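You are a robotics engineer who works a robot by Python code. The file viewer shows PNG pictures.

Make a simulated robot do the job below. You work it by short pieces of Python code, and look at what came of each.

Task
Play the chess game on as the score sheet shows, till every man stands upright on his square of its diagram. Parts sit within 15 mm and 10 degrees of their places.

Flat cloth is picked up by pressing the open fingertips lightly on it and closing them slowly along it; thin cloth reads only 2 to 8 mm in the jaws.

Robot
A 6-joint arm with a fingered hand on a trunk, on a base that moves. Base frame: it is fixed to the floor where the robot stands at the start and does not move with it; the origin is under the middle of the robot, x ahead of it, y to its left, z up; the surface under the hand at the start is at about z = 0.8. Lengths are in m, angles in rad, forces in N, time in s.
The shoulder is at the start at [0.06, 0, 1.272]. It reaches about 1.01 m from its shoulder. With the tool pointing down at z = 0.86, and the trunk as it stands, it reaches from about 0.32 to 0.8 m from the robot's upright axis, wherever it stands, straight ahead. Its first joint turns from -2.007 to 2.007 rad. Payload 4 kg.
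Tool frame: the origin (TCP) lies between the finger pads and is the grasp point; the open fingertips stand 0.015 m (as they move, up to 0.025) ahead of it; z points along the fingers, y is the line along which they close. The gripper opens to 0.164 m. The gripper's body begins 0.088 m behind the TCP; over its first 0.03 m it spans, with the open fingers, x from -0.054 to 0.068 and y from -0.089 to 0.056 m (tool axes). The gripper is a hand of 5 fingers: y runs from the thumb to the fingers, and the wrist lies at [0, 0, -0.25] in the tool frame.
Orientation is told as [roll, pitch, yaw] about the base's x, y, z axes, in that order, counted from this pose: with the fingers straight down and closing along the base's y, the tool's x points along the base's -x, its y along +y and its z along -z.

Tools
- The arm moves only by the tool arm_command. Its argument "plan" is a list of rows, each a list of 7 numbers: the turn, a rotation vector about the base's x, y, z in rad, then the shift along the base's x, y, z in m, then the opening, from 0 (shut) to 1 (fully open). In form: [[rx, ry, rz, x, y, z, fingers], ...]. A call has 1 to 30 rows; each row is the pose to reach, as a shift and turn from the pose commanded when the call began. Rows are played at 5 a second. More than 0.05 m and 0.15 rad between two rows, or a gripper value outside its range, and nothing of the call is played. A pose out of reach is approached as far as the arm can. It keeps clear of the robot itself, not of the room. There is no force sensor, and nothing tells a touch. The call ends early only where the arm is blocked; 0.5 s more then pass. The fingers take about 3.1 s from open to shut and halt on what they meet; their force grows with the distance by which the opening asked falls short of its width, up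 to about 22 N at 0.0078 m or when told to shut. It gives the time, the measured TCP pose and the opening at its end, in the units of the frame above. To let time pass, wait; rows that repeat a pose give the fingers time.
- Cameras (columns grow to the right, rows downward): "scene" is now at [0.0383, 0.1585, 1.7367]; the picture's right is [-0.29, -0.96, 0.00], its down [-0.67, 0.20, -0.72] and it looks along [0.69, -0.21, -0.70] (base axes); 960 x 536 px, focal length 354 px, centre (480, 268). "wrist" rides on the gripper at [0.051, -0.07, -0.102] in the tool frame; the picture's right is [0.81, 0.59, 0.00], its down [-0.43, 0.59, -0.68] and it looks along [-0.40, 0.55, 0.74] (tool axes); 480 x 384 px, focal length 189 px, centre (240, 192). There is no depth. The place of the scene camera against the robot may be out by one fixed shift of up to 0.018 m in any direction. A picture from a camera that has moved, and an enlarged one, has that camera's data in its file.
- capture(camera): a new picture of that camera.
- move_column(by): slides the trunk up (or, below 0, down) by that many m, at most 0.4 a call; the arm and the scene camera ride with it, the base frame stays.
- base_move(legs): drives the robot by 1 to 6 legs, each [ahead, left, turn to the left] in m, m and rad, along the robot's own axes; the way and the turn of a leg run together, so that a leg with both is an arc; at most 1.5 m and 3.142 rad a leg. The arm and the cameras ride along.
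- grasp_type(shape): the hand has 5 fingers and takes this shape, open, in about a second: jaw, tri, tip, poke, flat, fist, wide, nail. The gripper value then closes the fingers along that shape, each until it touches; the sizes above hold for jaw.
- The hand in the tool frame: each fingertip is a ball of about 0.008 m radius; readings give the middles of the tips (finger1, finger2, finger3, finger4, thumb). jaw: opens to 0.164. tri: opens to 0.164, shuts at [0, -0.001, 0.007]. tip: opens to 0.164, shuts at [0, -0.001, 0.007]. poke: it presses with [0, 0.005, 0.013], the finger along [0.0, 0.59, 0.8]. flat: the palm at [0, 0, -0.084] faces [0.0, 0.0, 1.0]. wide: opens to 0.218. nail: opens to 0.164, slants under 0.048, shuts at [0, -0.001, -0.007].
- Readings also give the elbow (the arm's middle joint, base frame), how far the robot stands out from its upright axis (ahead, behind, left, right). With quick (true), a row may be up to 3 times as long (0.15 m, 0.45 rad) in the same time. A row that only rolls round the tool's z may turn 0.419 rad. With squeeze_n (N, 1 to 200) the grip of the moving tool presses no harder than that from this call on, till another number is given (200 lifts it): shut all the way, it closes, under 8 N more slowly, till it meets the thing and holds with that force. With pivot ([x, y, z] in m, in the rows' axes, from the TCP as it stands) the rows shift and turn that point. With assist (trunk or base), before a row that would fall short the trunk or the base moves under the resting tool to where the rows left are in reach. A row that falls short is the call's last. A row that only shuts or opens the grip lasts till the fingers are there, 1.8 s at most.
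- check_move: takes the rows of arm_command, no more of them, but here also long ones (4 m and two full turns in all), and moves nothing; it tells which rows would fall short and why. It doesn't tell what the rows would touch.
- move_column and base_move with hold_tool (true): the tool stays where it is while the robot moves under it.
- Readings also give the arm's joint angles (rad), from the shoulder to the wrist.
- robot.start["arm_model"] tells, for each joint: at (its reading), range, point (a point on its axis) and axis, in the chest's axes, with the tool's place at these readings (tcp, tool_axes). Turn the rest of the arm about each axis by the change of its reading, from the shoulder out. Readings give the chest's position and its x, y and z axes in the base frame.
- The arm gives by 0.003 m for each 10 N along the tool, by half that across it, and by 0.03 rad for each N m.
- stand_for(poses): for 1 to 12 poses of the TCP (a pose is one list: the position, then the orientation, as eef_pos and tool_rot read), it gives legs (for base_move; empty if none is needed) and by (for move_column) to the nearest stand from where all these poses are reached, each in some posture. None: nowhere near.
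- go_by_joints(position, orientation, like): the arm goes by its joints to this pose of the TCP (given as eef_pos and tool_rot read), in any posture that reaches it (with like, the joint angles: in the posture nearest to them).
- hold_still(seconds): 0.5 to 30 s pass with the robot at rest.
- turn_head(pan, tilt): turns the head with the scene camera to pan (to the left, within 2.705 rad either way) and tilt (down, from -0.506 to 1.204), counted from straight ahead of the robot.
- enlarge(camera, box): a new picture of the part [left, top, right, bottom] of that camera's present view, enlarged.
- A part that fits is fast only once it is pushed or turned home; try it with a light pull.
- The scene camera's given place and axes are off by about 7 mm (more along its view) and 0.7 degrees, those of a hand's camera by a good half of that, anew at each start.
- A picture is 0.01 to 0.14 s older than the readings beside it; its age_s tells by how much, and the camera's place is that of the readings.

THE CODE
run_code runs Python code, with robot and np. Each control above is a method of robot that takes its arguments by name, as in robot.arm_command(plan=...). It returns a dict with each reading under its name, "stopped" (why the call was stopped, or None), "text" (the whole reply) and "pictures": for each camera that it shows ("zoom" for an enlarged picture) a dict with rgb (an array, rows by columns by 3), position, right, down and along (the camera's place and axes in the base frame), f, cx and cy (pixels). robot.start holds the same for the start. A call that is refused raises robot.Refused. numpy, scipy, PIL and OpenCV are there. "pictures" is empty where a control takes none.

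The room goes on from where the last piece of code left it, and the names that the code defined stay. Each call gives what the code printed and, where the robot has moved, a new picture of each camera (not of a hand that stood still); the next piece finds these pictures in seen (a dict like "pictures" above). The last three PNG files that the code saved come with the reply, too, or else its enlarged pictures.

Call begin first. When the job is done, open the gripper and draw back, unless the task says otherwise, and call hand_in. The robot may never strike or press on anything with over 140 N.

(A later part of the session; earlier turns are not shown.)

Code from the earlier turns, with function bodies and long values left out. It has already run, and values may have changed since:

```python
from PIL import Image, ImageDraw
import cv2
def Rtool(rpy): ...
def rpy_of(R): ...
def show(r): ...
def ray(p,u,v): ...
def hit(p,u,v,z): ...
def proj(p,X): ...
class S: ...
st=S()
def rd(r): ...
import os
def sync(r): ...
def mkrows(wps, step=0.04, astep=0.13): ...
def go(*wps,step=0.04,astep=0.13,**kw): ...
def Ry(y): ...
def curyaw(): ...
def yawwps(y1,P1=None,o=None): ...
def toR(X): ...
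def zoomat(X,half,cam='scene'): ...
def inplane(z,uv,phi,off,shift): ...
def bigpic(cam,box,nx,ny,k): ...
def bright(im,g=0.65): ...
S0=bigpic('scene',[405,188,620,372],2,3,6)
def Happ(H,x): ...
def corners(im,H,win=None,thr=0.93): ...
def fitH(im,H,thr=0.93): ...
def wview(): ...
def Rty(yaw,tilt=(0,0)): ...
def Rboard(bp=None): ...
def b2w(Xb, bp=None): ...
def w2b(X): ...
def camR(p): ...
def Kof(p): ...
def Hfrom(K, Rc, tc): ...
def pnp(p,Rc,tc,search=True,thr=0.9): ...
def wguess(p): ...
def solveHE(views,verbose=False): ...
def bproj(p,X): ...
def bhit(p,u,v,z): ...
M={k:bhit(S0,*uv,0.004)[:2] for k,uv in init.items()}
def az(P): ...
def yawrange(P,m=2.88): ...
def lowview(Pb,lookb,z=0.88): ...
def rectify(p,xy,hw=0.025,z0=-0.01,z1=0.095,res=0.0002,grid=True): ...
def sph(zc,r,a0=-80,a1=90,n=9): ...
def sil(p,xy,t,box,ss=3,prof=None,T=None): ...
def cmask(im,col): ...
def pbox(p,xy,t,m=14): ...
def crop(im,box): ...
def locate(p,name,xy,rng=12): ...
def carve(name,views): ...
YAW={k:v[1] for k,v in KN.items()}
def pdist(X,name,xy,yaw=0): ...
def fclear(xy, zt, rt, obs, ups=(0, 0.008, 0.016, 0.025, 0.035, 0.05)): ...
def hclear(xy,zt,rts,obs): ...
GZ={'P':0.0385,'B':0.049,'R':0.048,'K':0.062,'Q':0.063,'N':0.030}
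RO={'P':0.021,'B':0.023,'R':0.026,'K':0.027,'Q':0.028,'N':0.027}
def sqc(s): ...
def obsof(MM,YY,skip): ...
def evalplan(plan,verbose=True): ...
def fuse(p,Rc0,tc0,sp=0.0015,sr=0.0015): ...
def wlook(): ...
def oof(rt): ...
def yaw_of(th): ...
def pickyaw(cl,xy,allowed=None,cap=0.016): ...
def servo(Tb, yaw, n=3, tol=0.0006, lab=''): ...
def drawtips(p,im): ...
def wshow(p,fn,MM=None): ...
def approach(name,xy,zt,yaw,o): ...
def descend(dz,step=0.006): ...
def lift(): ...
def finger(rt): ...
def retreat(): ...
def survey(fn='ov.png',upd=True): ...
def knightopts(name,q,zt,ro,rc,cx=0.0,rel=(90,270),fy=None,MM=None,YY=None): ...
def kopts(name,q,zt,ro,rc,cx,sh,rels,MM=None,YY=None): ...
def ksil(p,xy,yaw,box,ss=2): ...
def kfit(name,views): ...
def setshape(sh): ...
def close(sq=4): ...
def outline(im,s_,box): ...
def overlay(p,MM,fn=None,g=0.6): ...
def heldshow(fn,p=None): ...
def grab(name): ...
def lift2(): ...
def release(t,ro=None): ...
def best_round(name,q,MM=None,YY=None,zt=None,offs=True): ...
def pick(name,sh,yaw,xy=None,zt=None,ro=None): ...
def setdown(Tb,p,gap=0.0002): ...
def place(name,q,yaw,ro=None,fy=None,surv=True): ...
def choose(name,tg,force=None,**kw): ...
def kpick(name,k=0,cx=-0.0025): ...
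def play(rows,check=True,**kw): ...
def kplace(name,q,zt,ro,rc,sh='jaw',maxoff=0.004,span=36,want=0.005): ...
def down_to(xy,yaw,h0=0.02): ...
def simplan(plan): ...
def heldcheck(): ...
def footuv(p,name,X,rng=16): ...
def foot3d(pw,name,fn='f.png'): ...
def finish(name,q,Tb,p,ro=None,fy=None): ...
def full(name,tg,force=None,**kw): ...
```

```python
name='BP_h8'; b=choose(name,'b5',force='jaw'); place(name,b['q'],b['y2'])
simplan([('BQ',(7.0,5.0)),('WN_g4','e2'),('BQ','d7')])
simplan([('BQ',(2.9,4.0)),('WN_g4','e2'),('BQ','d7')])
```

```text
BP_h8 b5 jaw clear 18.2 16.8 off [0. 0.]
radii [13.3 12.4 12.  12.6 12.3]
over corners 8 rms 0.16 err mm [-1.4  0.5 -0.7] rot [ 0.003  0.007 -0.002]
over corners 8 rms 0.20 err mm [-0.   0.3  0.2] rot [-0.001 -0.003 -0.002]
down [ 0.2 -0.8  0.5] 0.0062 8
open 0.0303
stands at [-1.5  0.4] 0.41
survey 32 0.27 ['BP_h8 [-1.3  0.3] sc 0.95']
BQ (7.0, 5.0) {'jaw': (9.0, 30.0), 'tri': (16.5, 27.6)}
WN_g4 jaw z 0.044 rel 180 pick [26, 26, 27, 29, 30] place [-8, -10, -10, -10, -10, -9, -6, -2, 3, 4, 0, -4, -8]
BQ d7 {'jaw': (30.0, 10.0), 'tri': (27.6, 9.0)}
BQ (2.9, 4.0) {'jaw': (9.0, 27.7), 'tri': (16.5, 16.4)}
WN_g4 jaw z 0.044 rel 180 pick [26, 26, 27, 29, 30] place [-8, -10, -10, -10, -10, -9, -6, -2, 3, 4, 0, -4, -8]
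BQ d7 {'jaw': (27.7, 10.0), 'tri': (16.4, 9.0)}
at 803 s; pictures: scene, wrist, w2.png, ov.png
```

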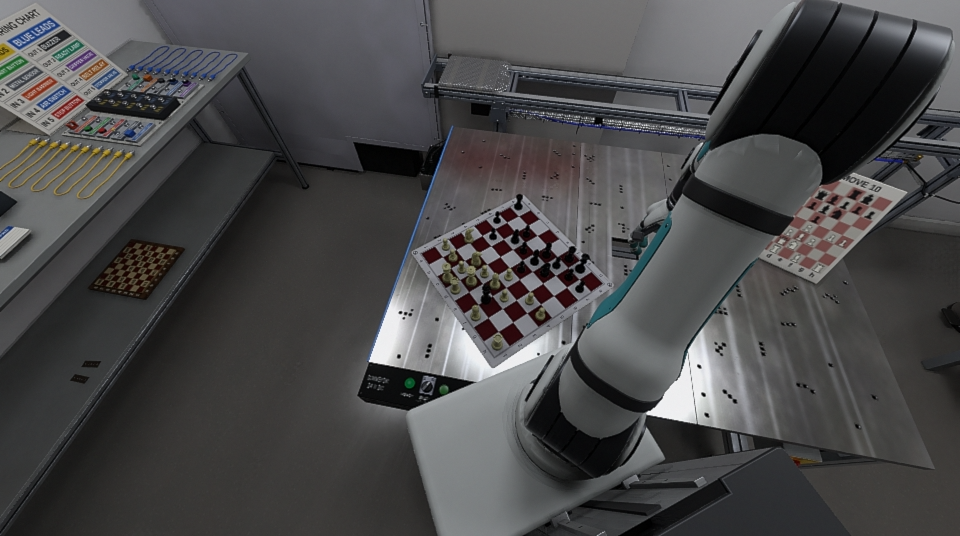

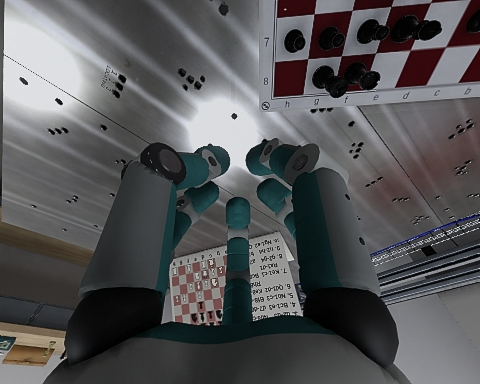

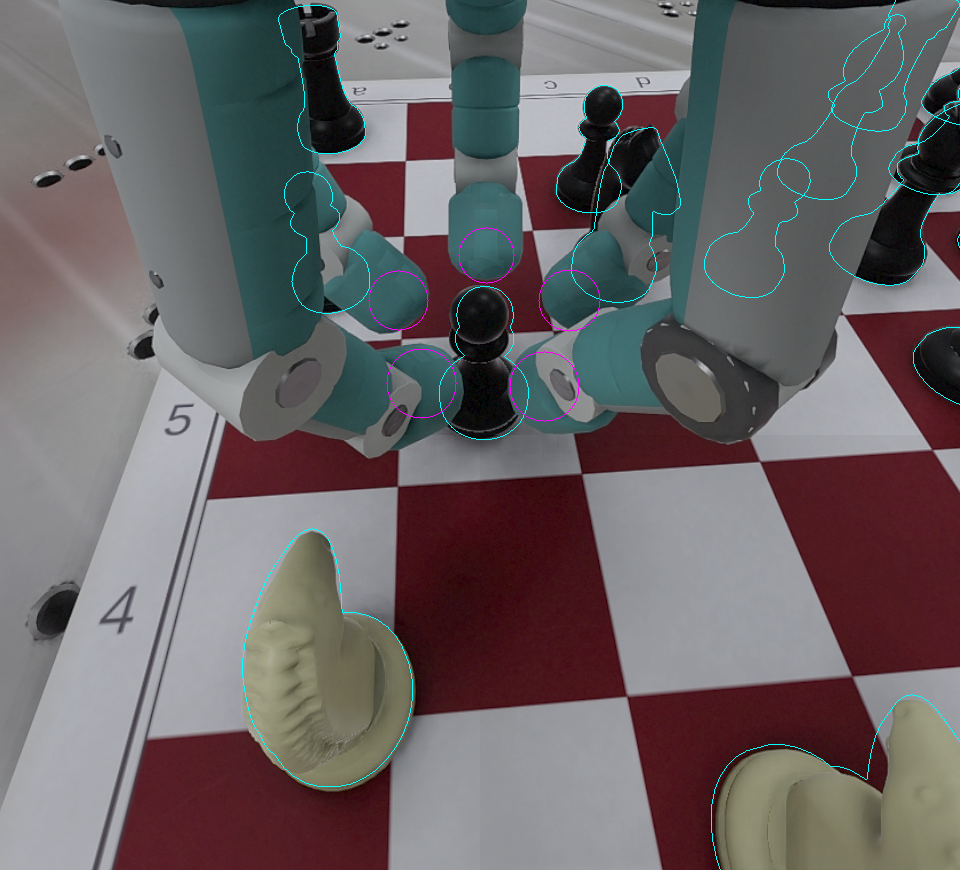

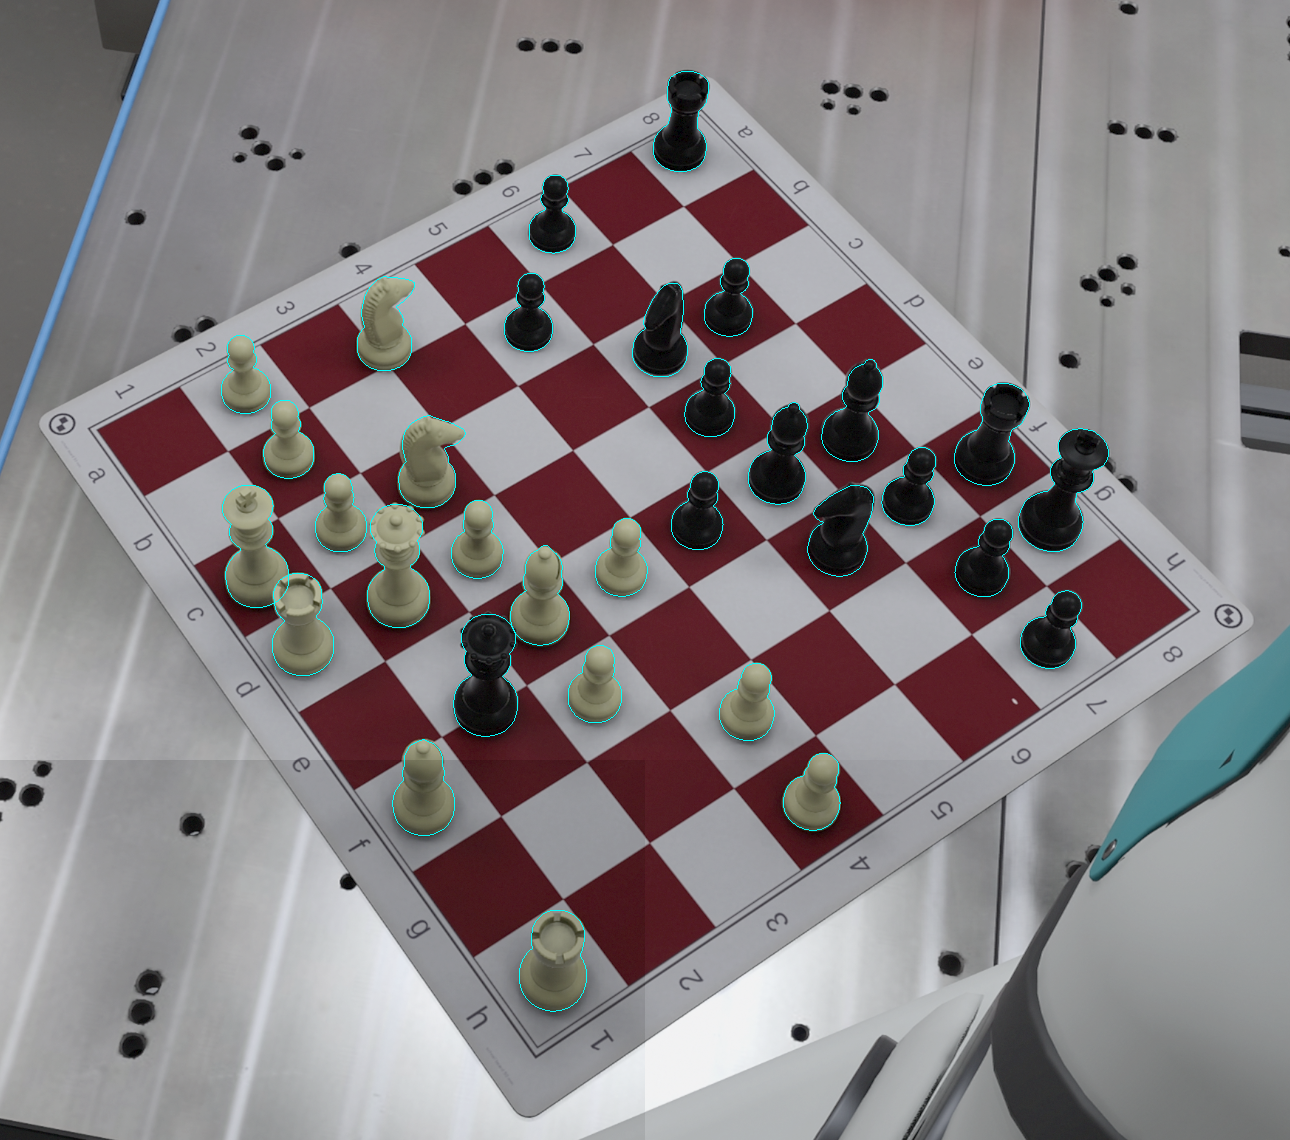

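```python
full('BQ',(6.9,5.0),force='tri')
for f in ['w1.png']:
    if os.path.exists(f): os.remove(f)
```

```text
BQ (6.9, 5.0) tri clear 16.5 23.4 off [0. 0.]
hover corners 18 rms 0.14 err mm [-1.1  0.4 -0.1] rot [-0.002  0.006 -0.001]
hover corners 19 rms 0.24 err mm [-0.   0.8 -0.4] rot [-0.001  0.006 -0.001]
hover corners 18 rms 0.14 err mm [-0.2 -0.5  0.3] rot [-0.002  0.006 -0.001]
seen at [-0. -0.] 0.57
grip corners 13 rms 0.35 err mm [-0.1  0.5 -1. ] rot [-0.002  0.006 -0.001]
grip corners 13 rms 0.16 err mm [-0.4 -0.9 -0.2] rot [-0.002  0.006 -0.001]
closed t 815.2 width 0.0111 radii [103.5  13.2  13.8 102.4  14.1] z [-0.6  6.5  6.3  0.2  7.7]
lifted 0.0111 [102.3  13.2  13.8 102.4  14.1]
in hand [0.2 1.4] 0.34
radii [106.9  13.   15.6 106.2  13.3]
over corners 9 rms 0.21 err mm [-1.3  1.2 -2.3] rot [ 0.002  0.    -0.002]
over corners 7 rms 0.21 err mm [-0.4  0.4  0.4] rot [ 0.002 -0.    -0.001]
down [ 0.4 -0.8  0.2] 0.0094 7
open 0.0399
stands at [3.  0.6] 0.48
survey 32 0.26 ['BQ [3.  0.5] sc 0.68']
at 834 s; pictures: scene, wrist, h.png, w2.png, ov.png
```

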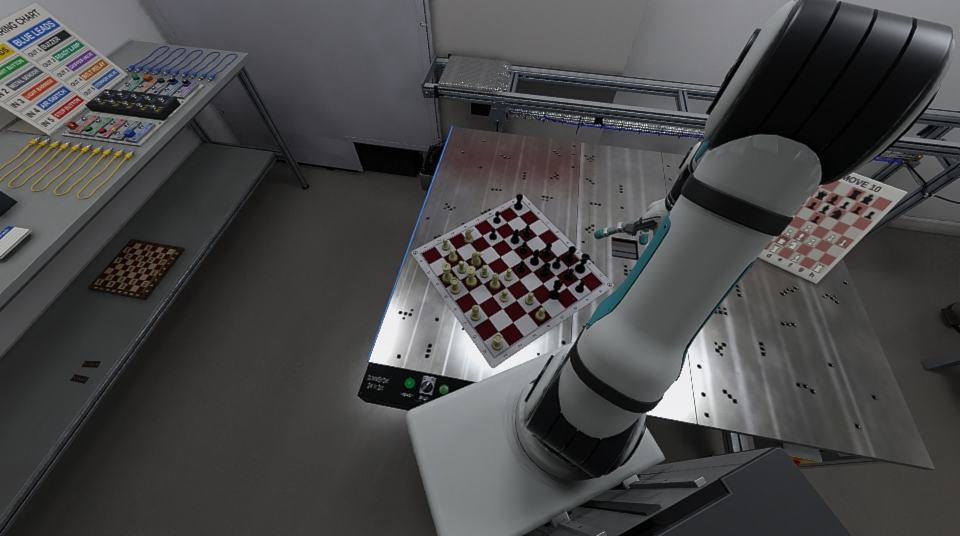

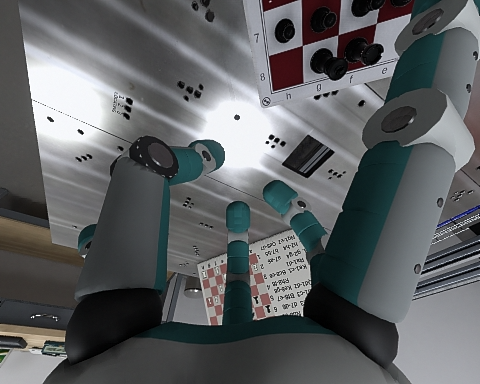

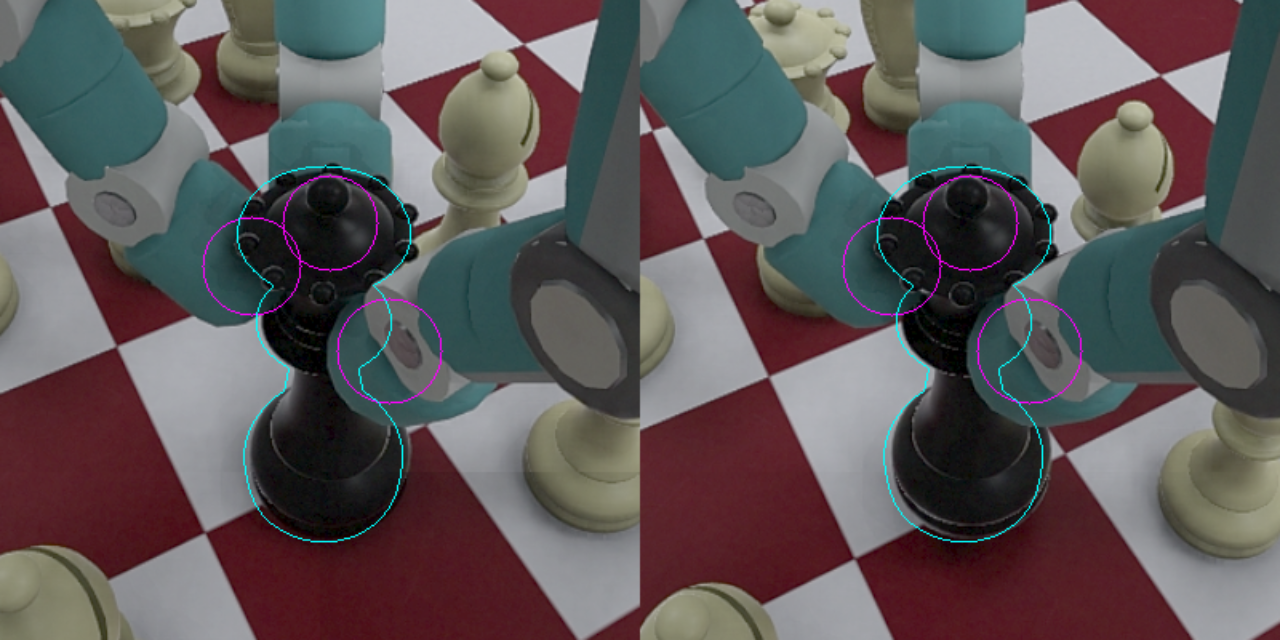

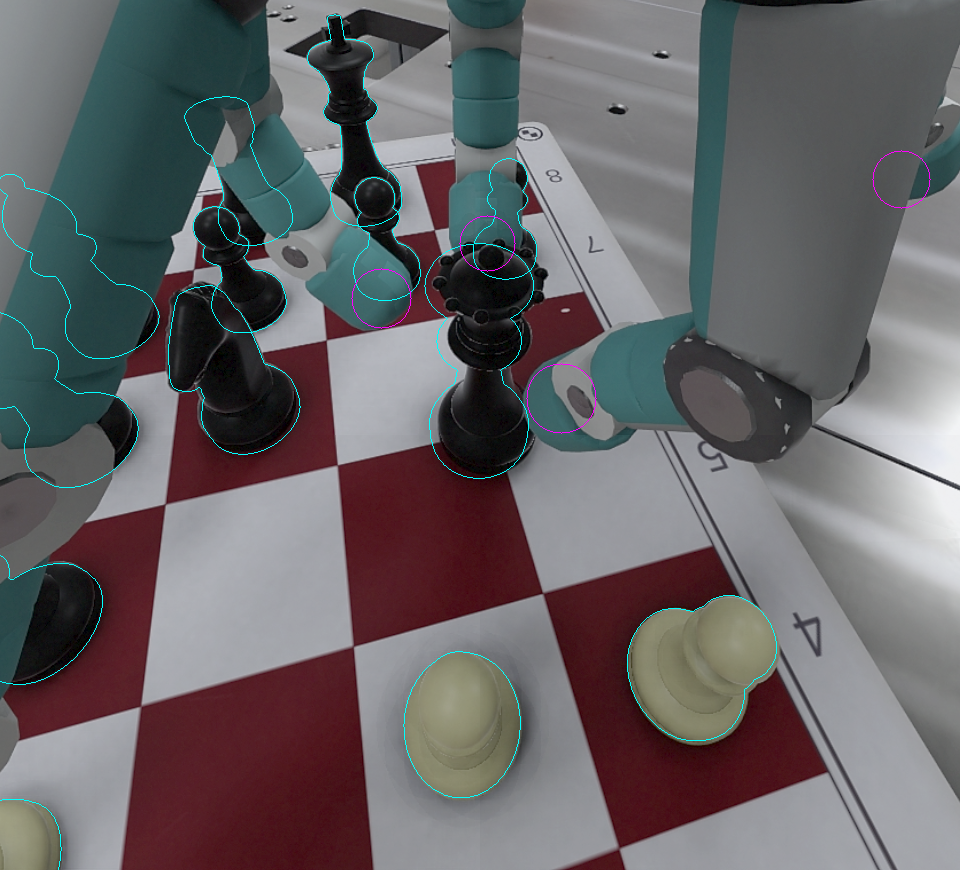

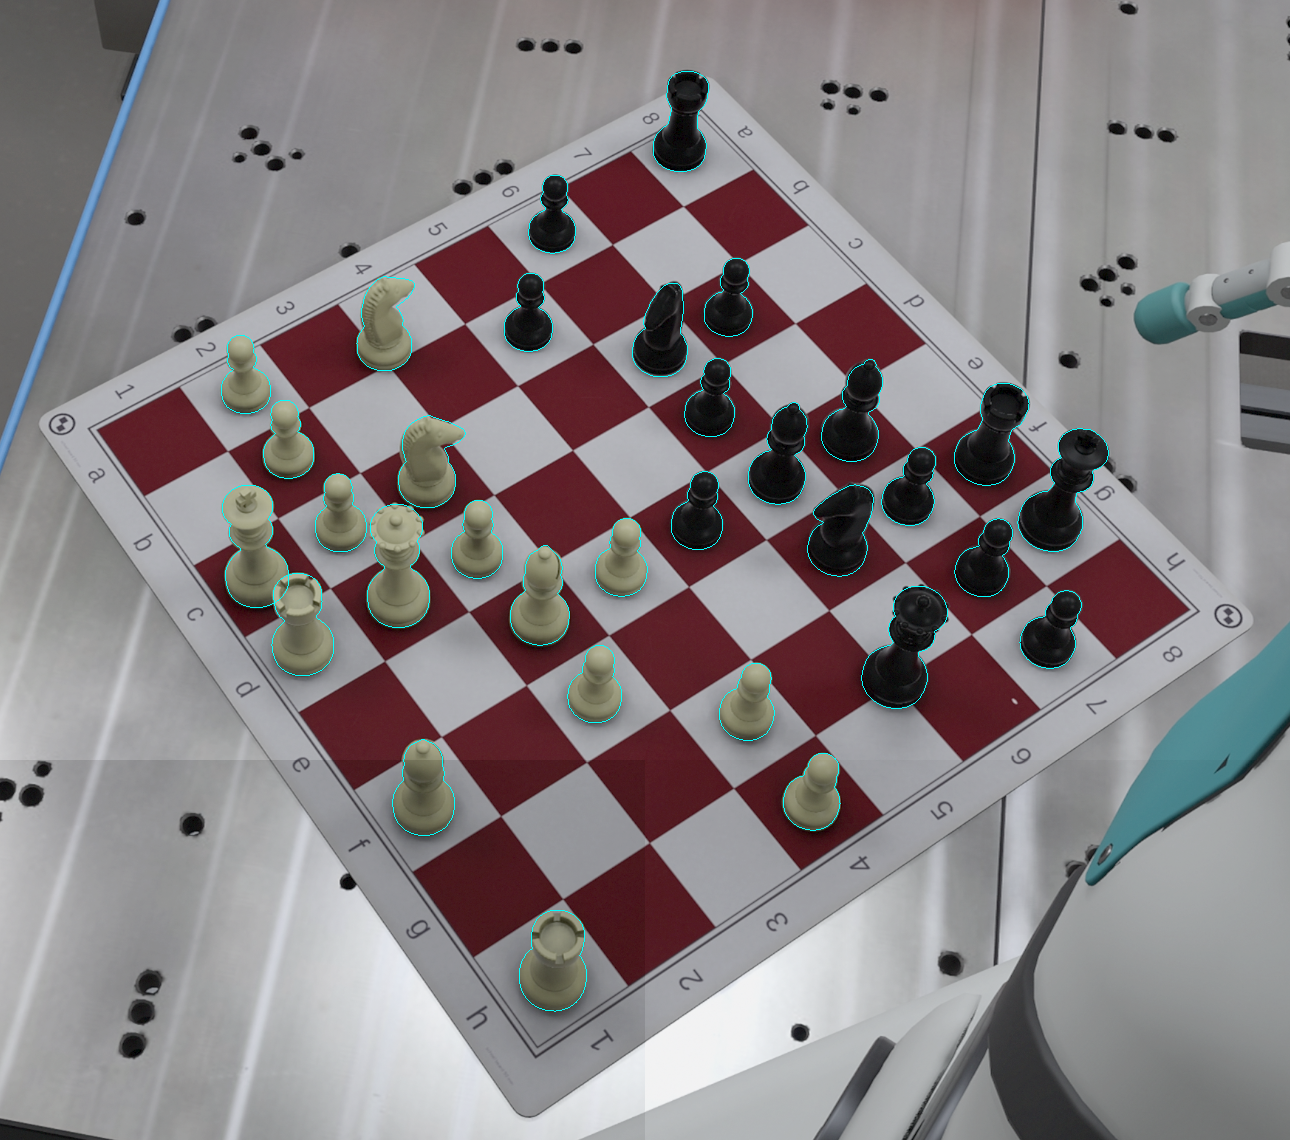

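```python
M['WN_g4'],YAW['WN_g4']=kfit('WN_g4',[st.s])
name='WN_g4'; kpick(name); d,sc=heldcheck(); print('in hand',(d*1000).round(1),round(float(sc),2))
q,yaw,fy=kplace(name,sqc('e2'),GZ['N'],0.0235,0.012,maxoff=0.005,want=0.007,span=24)
```

```text
WN_g4 1 [-0.24 -0.44] 90.0 -> 92.4
yaw -2.893530753082614 -4.577382087684937 1.1826179123150633 clear 0.024003998936552452
hover corners 9 rms 0.14 err mm [-1.4  0.8 -1.4] rot [ 0.003  0.004 -0.008]
hover corners 9 rms 0.12 err mm [ 0.4 -0.3  0.2] rot [ 0.001 -0.007  0.007]
seen at [0.8 0.1] 0.95
grip corners 10 rms 0.18 err mm [ 1.2 -0.3  0.1] rot [ 0.    -0.006  0.007]
grip corners 9 rms 0.16 err mm [-0.7 -0.5  0.2] rot [ 0.004  0.002 -0.002]
closed t 845.1 width 0.0159 radii [10.6 17.1 19.1 11.9 15.8] z [6.5 5.5 6.6 6.2 5.5]
lifted 0.016 [10.4 17.1 19.1 11.9 15.8]
in hand [2.2 0.7] 0.72
knight place: clear 6.8 dyaw 16 off [5. 0.]
at 846 s; pictures: scene, wrist, w1.png, h.png
```

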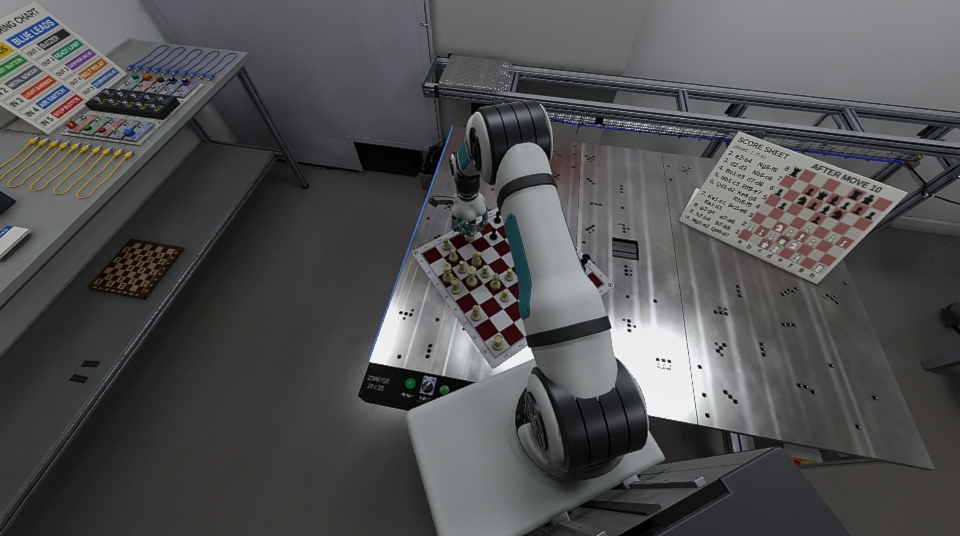

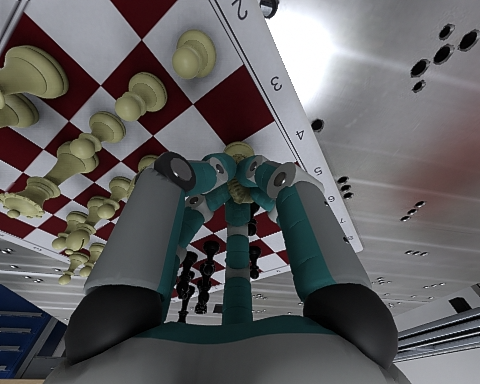

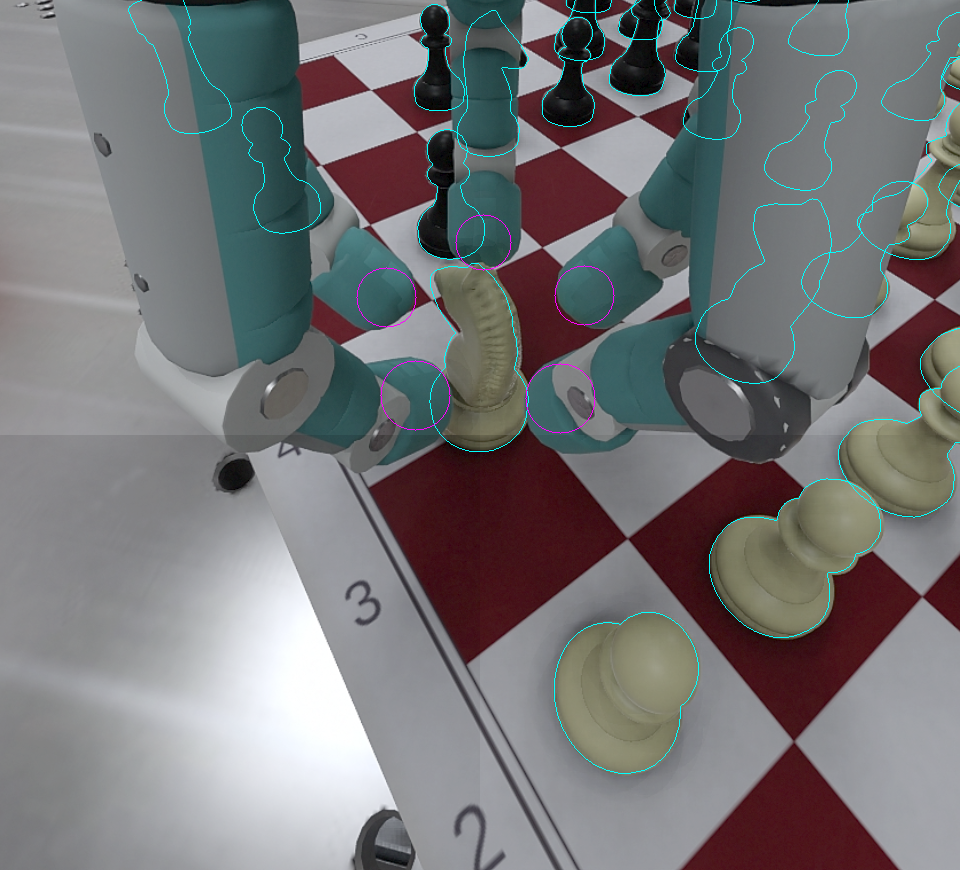

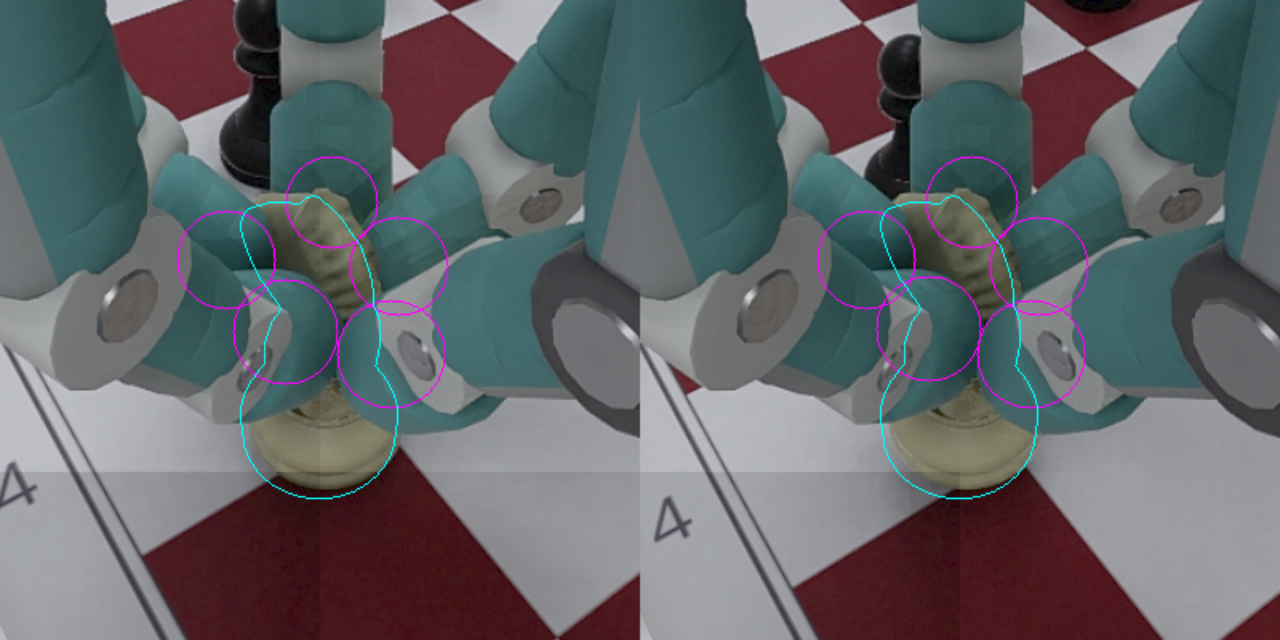

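```python
st.held['off']=st.held['off']+st.held['Rrel']@np.array([*d,0])
q,yaw,fy=kplace(name,sqc('e2'),GZ['N'],0.024,0.012,maxoff=0.006,want=0.0055,span=24)
place(name,q,yaw,ro=0.024,fy=fy)
```

```text
knight place: clear 5.6 dyaw 12 off [ 4.2 -4.3]
radii [10.9 17.1 18.7 12.1 16.6]
over corners 12 rms 0.26 err mm [-2.4  1.4 -1.3] rot [ 0.005 -0.001 -0.002]
over corners 13 rms 0.35 err mm [ 0.6 -0.8  0.5] rot [ 0.005 -0.    -0.001]
over corners 13 rms 0.36 err mm [ 0.3 -0.7  0.3] rot [ 0.005 -0.    -0.001]
down [ 0.1 -0.9  1.4] 0.0143 8
down [ 0.1 -0.9  0.4]
open 0.0306
stands at [-0.6 -0. ] 0.46
survey 32 0.27 ['WN_g4 [-0.8 -0.2] sc 0.98']
at 862 s; pictures: scene, wrist, w2.png, ov.png
```

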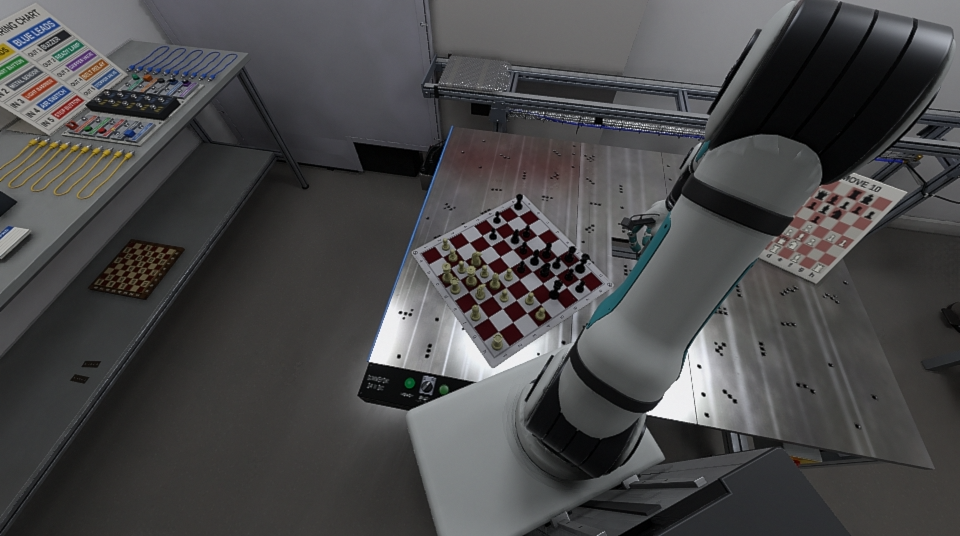

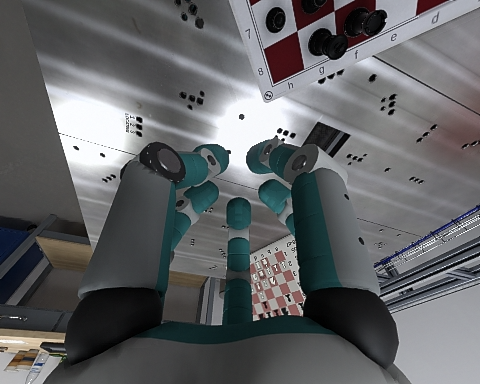

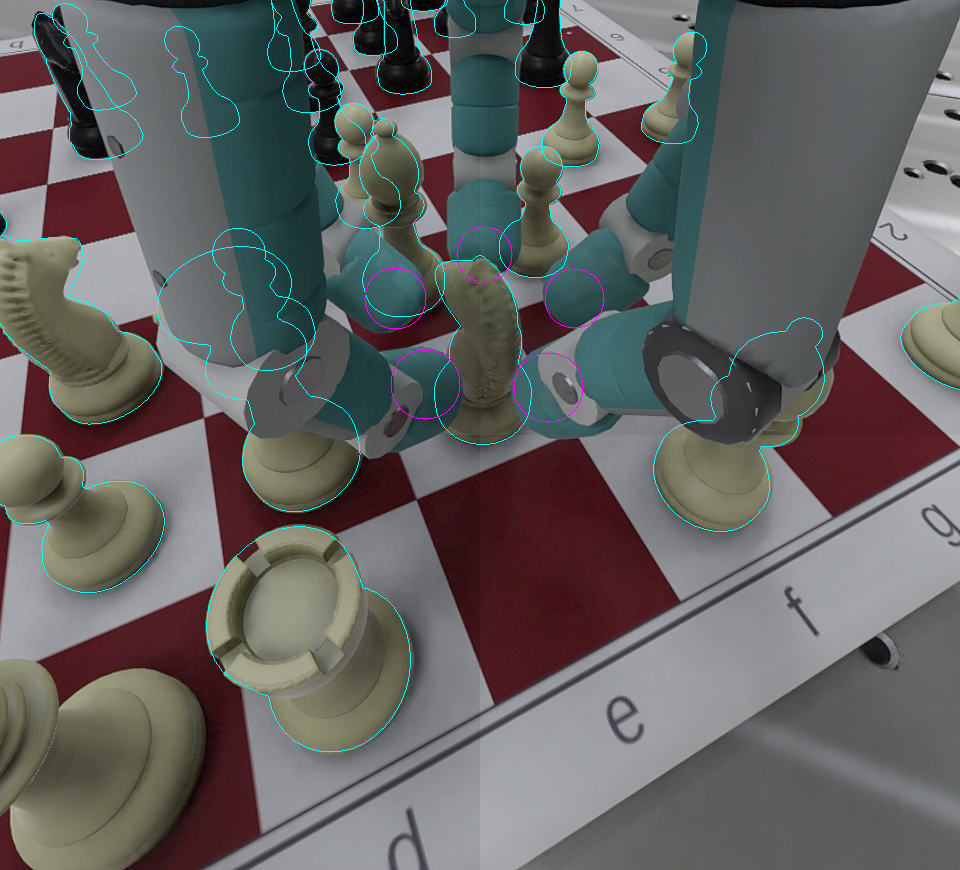

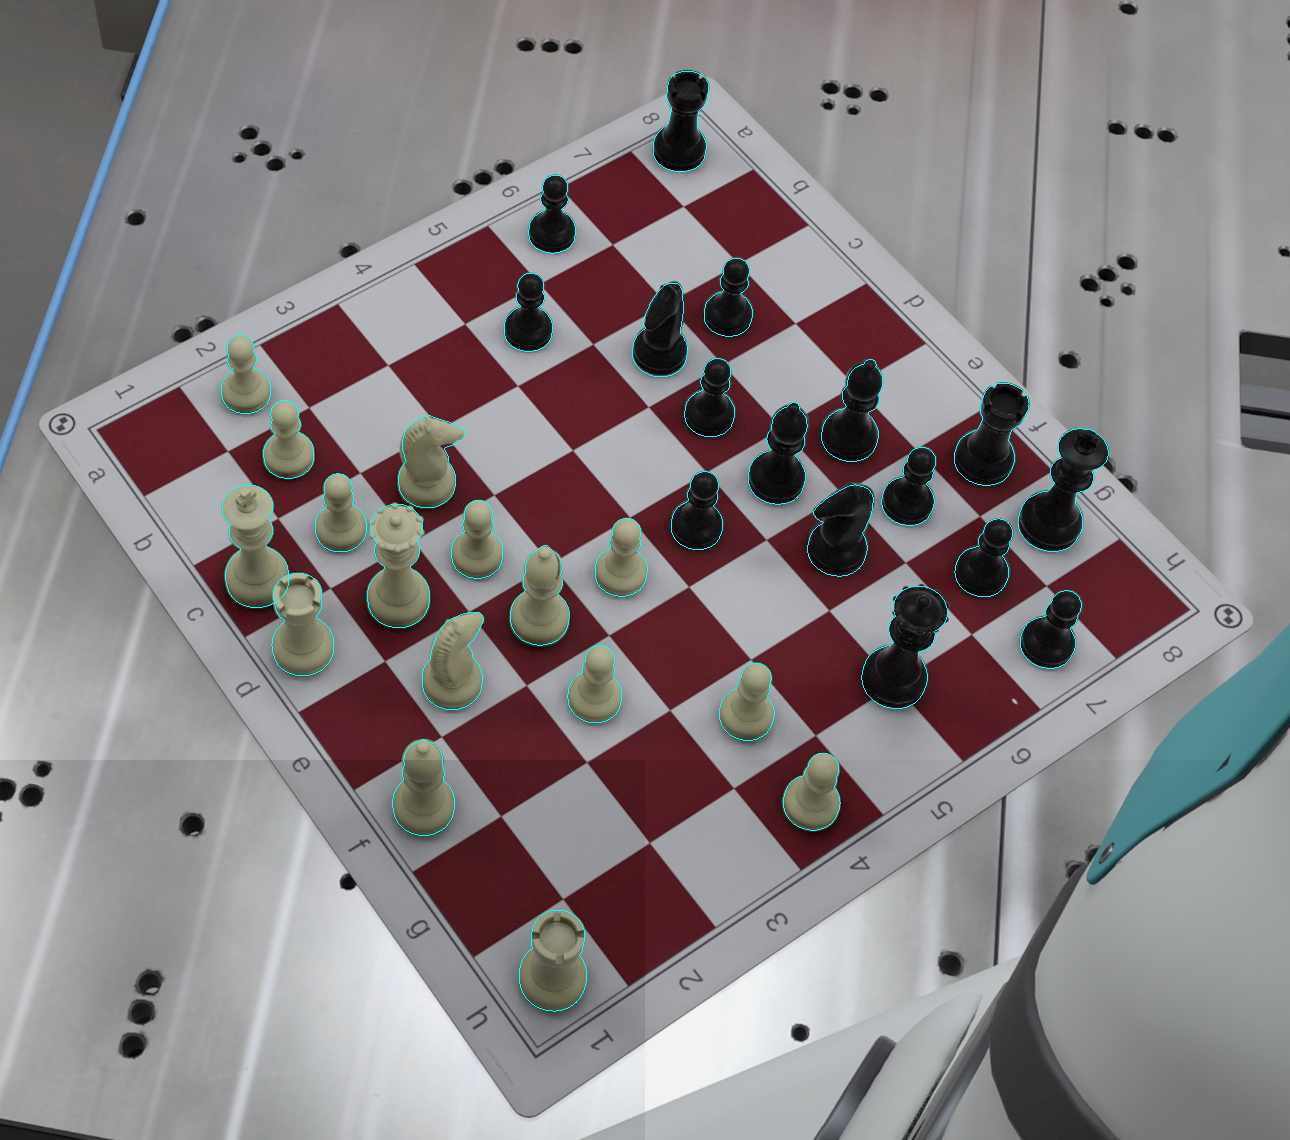

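```python
full('BQ','d7')
DIAG={'a8':'BR','f8':'BR','g8':'BK','c7':'BP','d7':'BQ','e7':'BB','f7':'BP','g7':'BP','h7':'BP','a6':'BP','c6':'BN','d6':'BP','e6':'BB','f6':'BN','b5':'BP','e5':'BP',
'e4':'WP','g4':'WP','h4':'WP','c3':'WN','d3':'WP','e3':'WB','f3':'WP','a2':'WP','b2':'WP','c2':'WP','d2':'WQ','e2':'WN','c1':'WK','d1':'WR','f1':'WB','h1':'WR'}
def report():
    for s_,ty in DIAG.items():
        k=min(M,key=lambda k:np.linalg.norm(M[k]-sqc(s_))); xy,sc=locate(st.s,k,M[k])
        print(s_,ty,k[:2]==ty,'%.1f mm'%(np.linalg.norm(xy-sqc(s_))*1000),round(float(sc),2),end=' | ')
report()
```

```text
BQ d7 jaw clear 30.0 10.0 off [0. 0.]
hover corners 6 rms 0.22 err mm [-2.5  1.5 -0.8] rot [-0.002  0.001 -0.   ]
hover corners 6 rms 0.23 err mm [-0.  -0.   0.2] rot [-0.003  0.002 -0.   ]
seen at [ 0.  -0.1] 0.56
grip corners 7 rms 0.24 err mm [ 1.1 -0.3 -0.5] rot [-0.002  0.    -0.   ]
grip corners 7 rms 0.24 err mm [-0.5 -0.3  0.1] rot [-0.001  0.001 -0.   ]
closed t 871.3 width 0.0089 radii [13.1 13.8 14.1 14.8 13.6] z [7.4 7.6 7.2 6.3 6.7]
lifted 0.0085 [13.1 13.  14.1 14.8 13.6]
in hand [1.3 0.6] 0.23
radii [13.1 13.  14.1 14.8 13.6]
over corners 15 rms 0.21 err mm [-2.4  0.4 -1. ] rot [0.004 0.002 0.001]
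over corners 14 rms 0.22 err mm [ 0.8 -0.1  0.4] rot [0.004 0.001 0.001]
down [-0.6  0.6  1.2] 0.0074 12
down [-0.6  0.7  0.3]
open 0.0395
stands at [0.6 0.7] 0.43
survey 32 0.28 ['BQ [0.9 0.5] sc 0.78']
a8 BR True 9.6 mm 0.85 | f8 BR True 1.0 mm 0.68 | g8 BK True 1.3 mm 0.83 | c7 BP True 3.7 mm 0.76 | d7 BQ True 1.0 mm 0.78 | e7 BB True 0.6 mm 0.68 | f7 BP True 2.3 mm 0.85 | g7 BP True 2.3 mm 0.69 | h7 BP True 1.5 mm 0.89 | a6 BP True 0.8 mm 0.95 | c6 BN True 0.8 mm 0.82 | d6 BP True 3.3 mm 0.69 | e6 BB True 1.6 mm 0.8 | f6 BN True 0.3 mm 0.54 | b5 BP True 1.3 mm 0.95 | e5 BP True 1.1 mm 0.72 | e4 WP True 0.9 mm 0.97 | g4 WP True 4.0 mm 0.95 | h4 WP True 2.0 mm 0.92 | c3 WN True 0.3 mm 0.79 | d3 WP True 3.4 mm 0.96 | e3 WB True 2.2 mm 0.84 | f3 WP True 2.0 mm 0.96 | a2 WP True 2.4 mm 0.94 | b2 WP True 3.8 mm 0.85 | c2 WP True 2.5 mm 0.92 | d2 WQ True 0.7 mm 0.8 | e2 WN True 5.6 mm 0.98 | c1 WK True 3.2 mm 0.74 | d1 WR True 5.7 mm 0.78 | f1 WB True 2.9 mm 0.87 | h1 WR True 3.7 mm 0.9 |
at 887 s; pictures: scene, wrist, h.png, w2.png, ov.png
```

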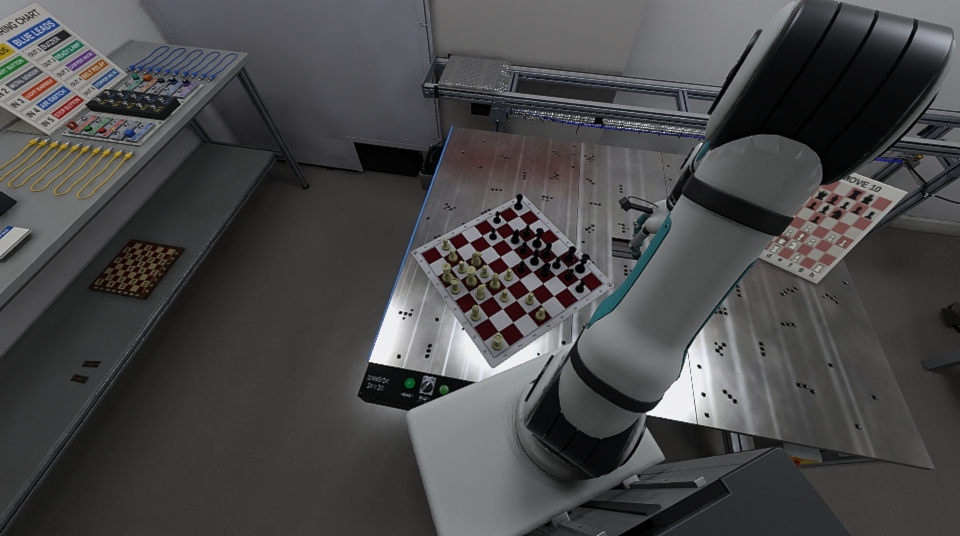

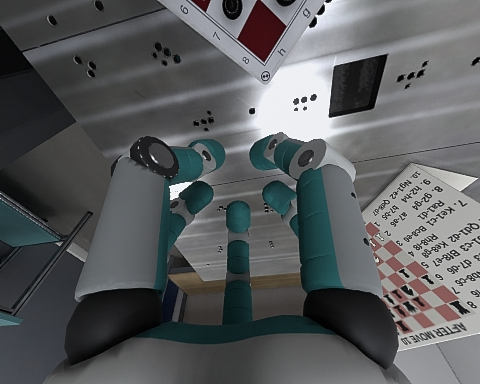

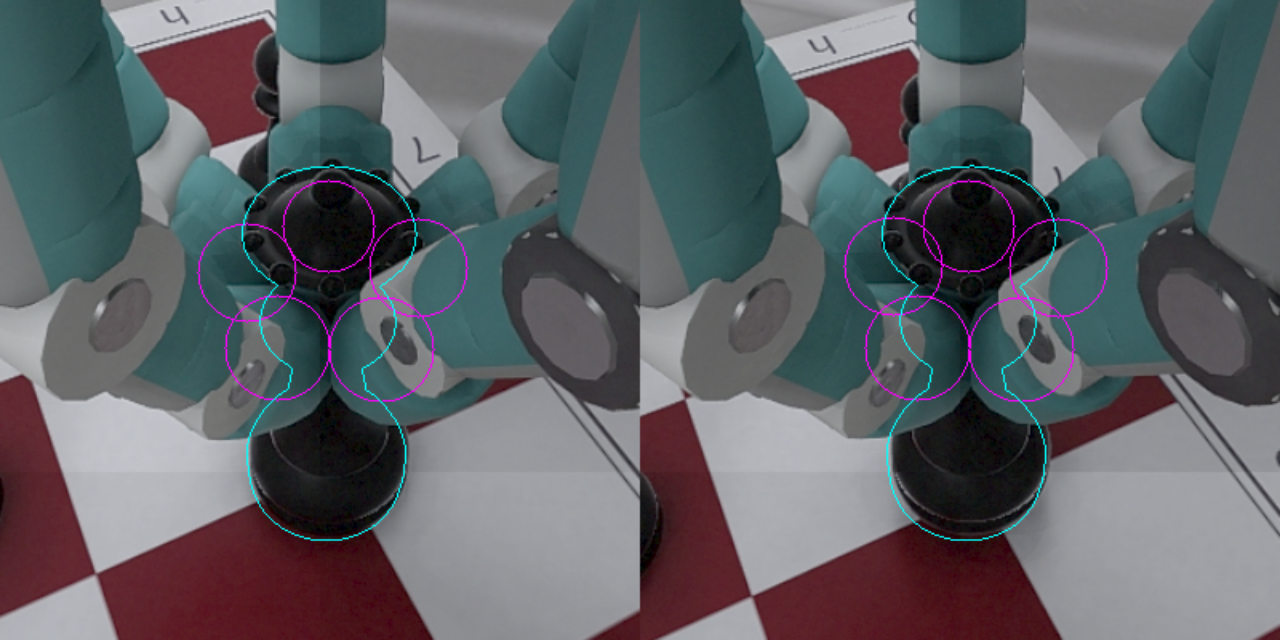

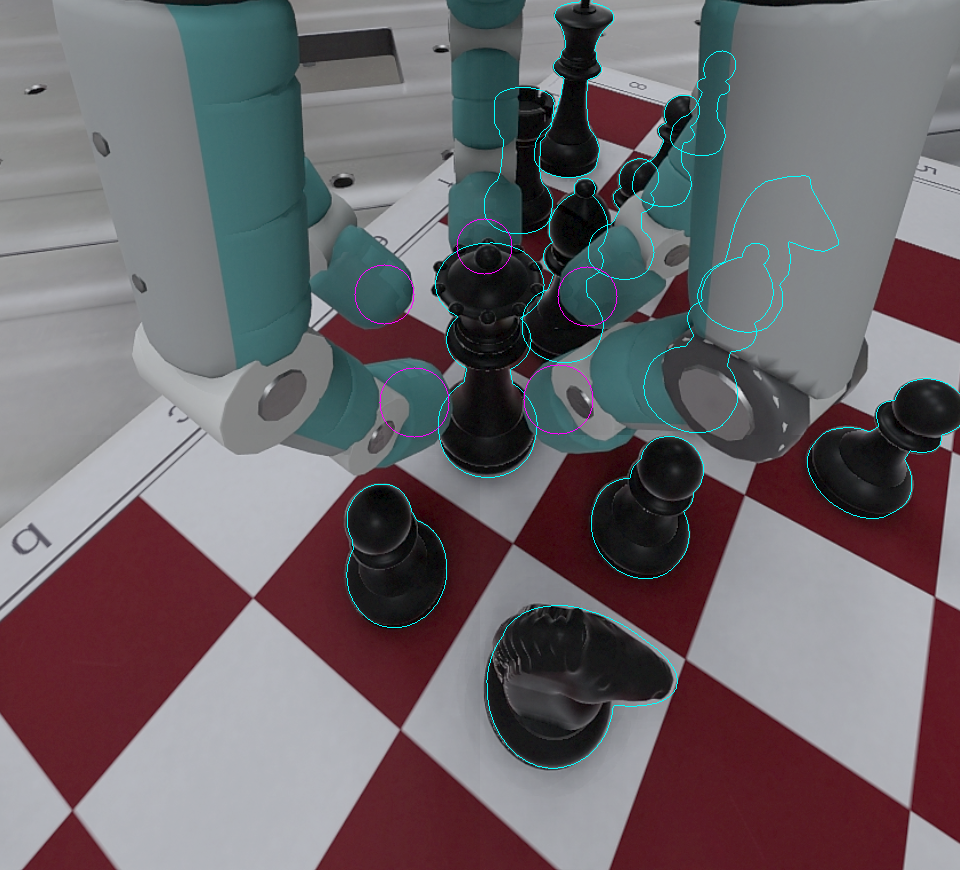

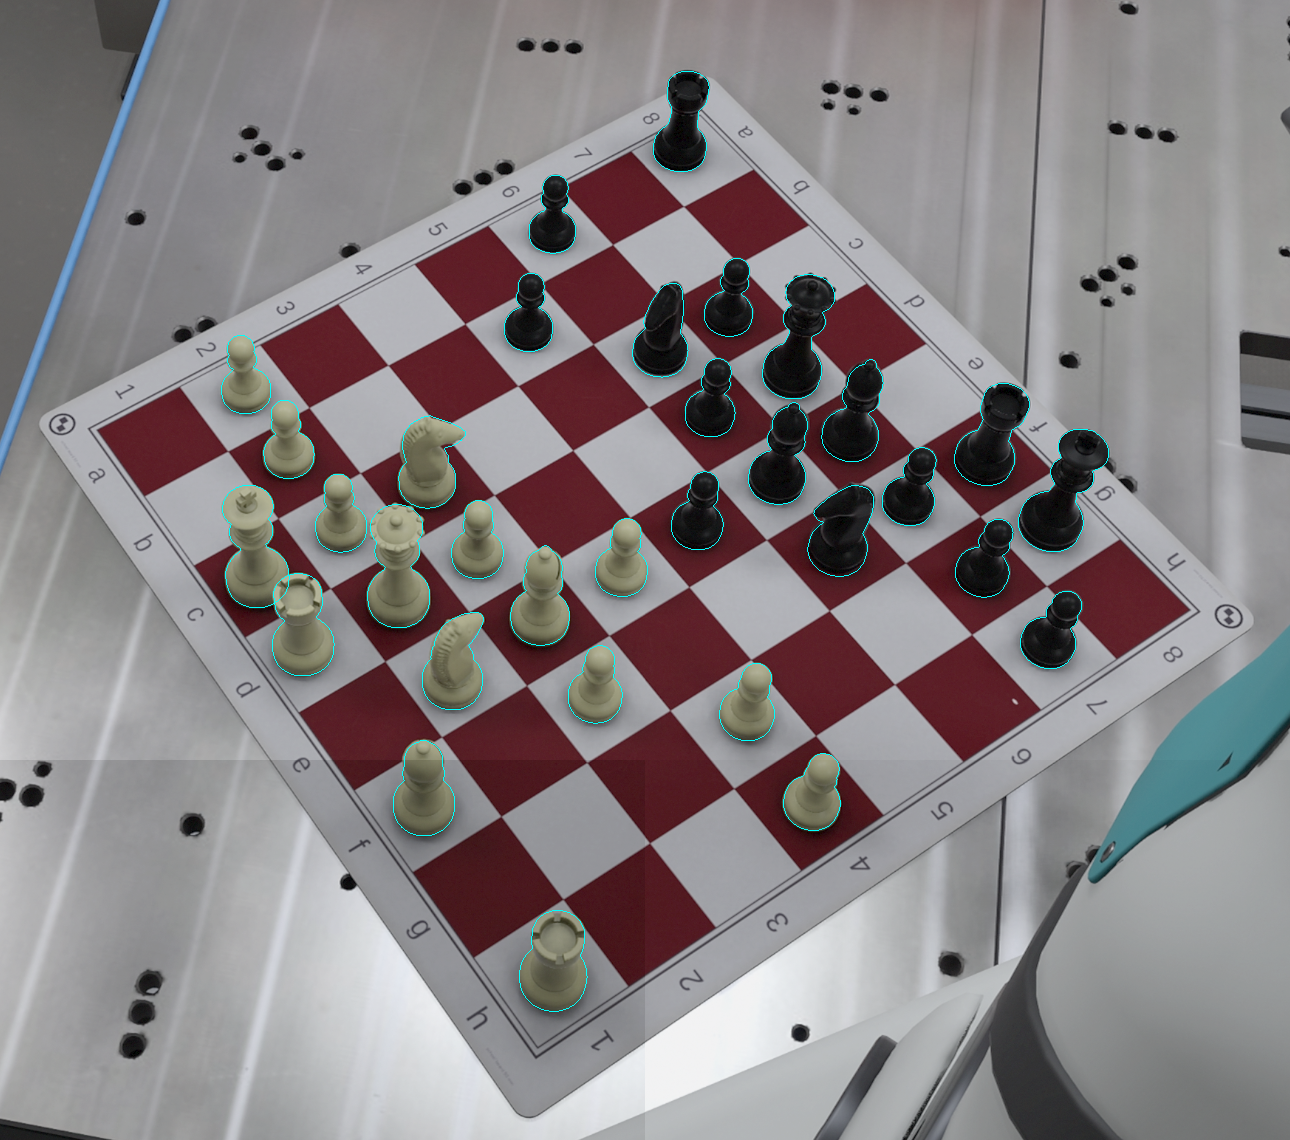

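```python
go(([0.55,-0.17,1.18],None,None)); r=go((None,None,1.0),(None,None,1.0),(None,None,1.0),squeeze_n=200); robot.hold_still(seconds=2); show(r)
p=bigpic('scene',[405,182,620,372],2,3,6); pnp(p,S0['Rc'],S0['tc'],search=False); st.s=p
print(max(np.linalg.norm(locate(p,k,M[k])[0]-M[k]) for k in M)*1000, (p['tc']-S0['tc']).round(4))
# top-down rectified board beside the diagram check
Hh=Hfrom(Kof(p),p['Rc'],p['tc']); A=np.array([[0.01,0,-0.6],[0,-0.01,9.4],[0,0,1]])
Image.fromarray(cv2.warpPerspective(bright(p['rgb']),Hh@A,(920,1000),flags=cv2.WARP_INVERSE_MAP|cv2.INTER_LINEAR)).save('final.png')
z=robot.enlarge(camera='scene',box=[760,150,915,290])['pictures']['zoom']; Image.fromarray(z['rgb']).save('sheet.png')
```

```text
time_s 891.4
stopped None
eef_pos [0.546, -0.1728, 1.1818]
tool_rot [0.005, 0.004, 2.998]
grip_width 0.1635
shape jaw
joint angles [1.023, 0.096, 0.0, 2.051, 0.0, 0.99, 0.695]
elbow [0.3575, 0.136, 1.6191]
0.6354710073467098 [-0.     -0.0009  0.0004]
at 893 s; pictures: scene, wrist, final.png, sheet.png
```

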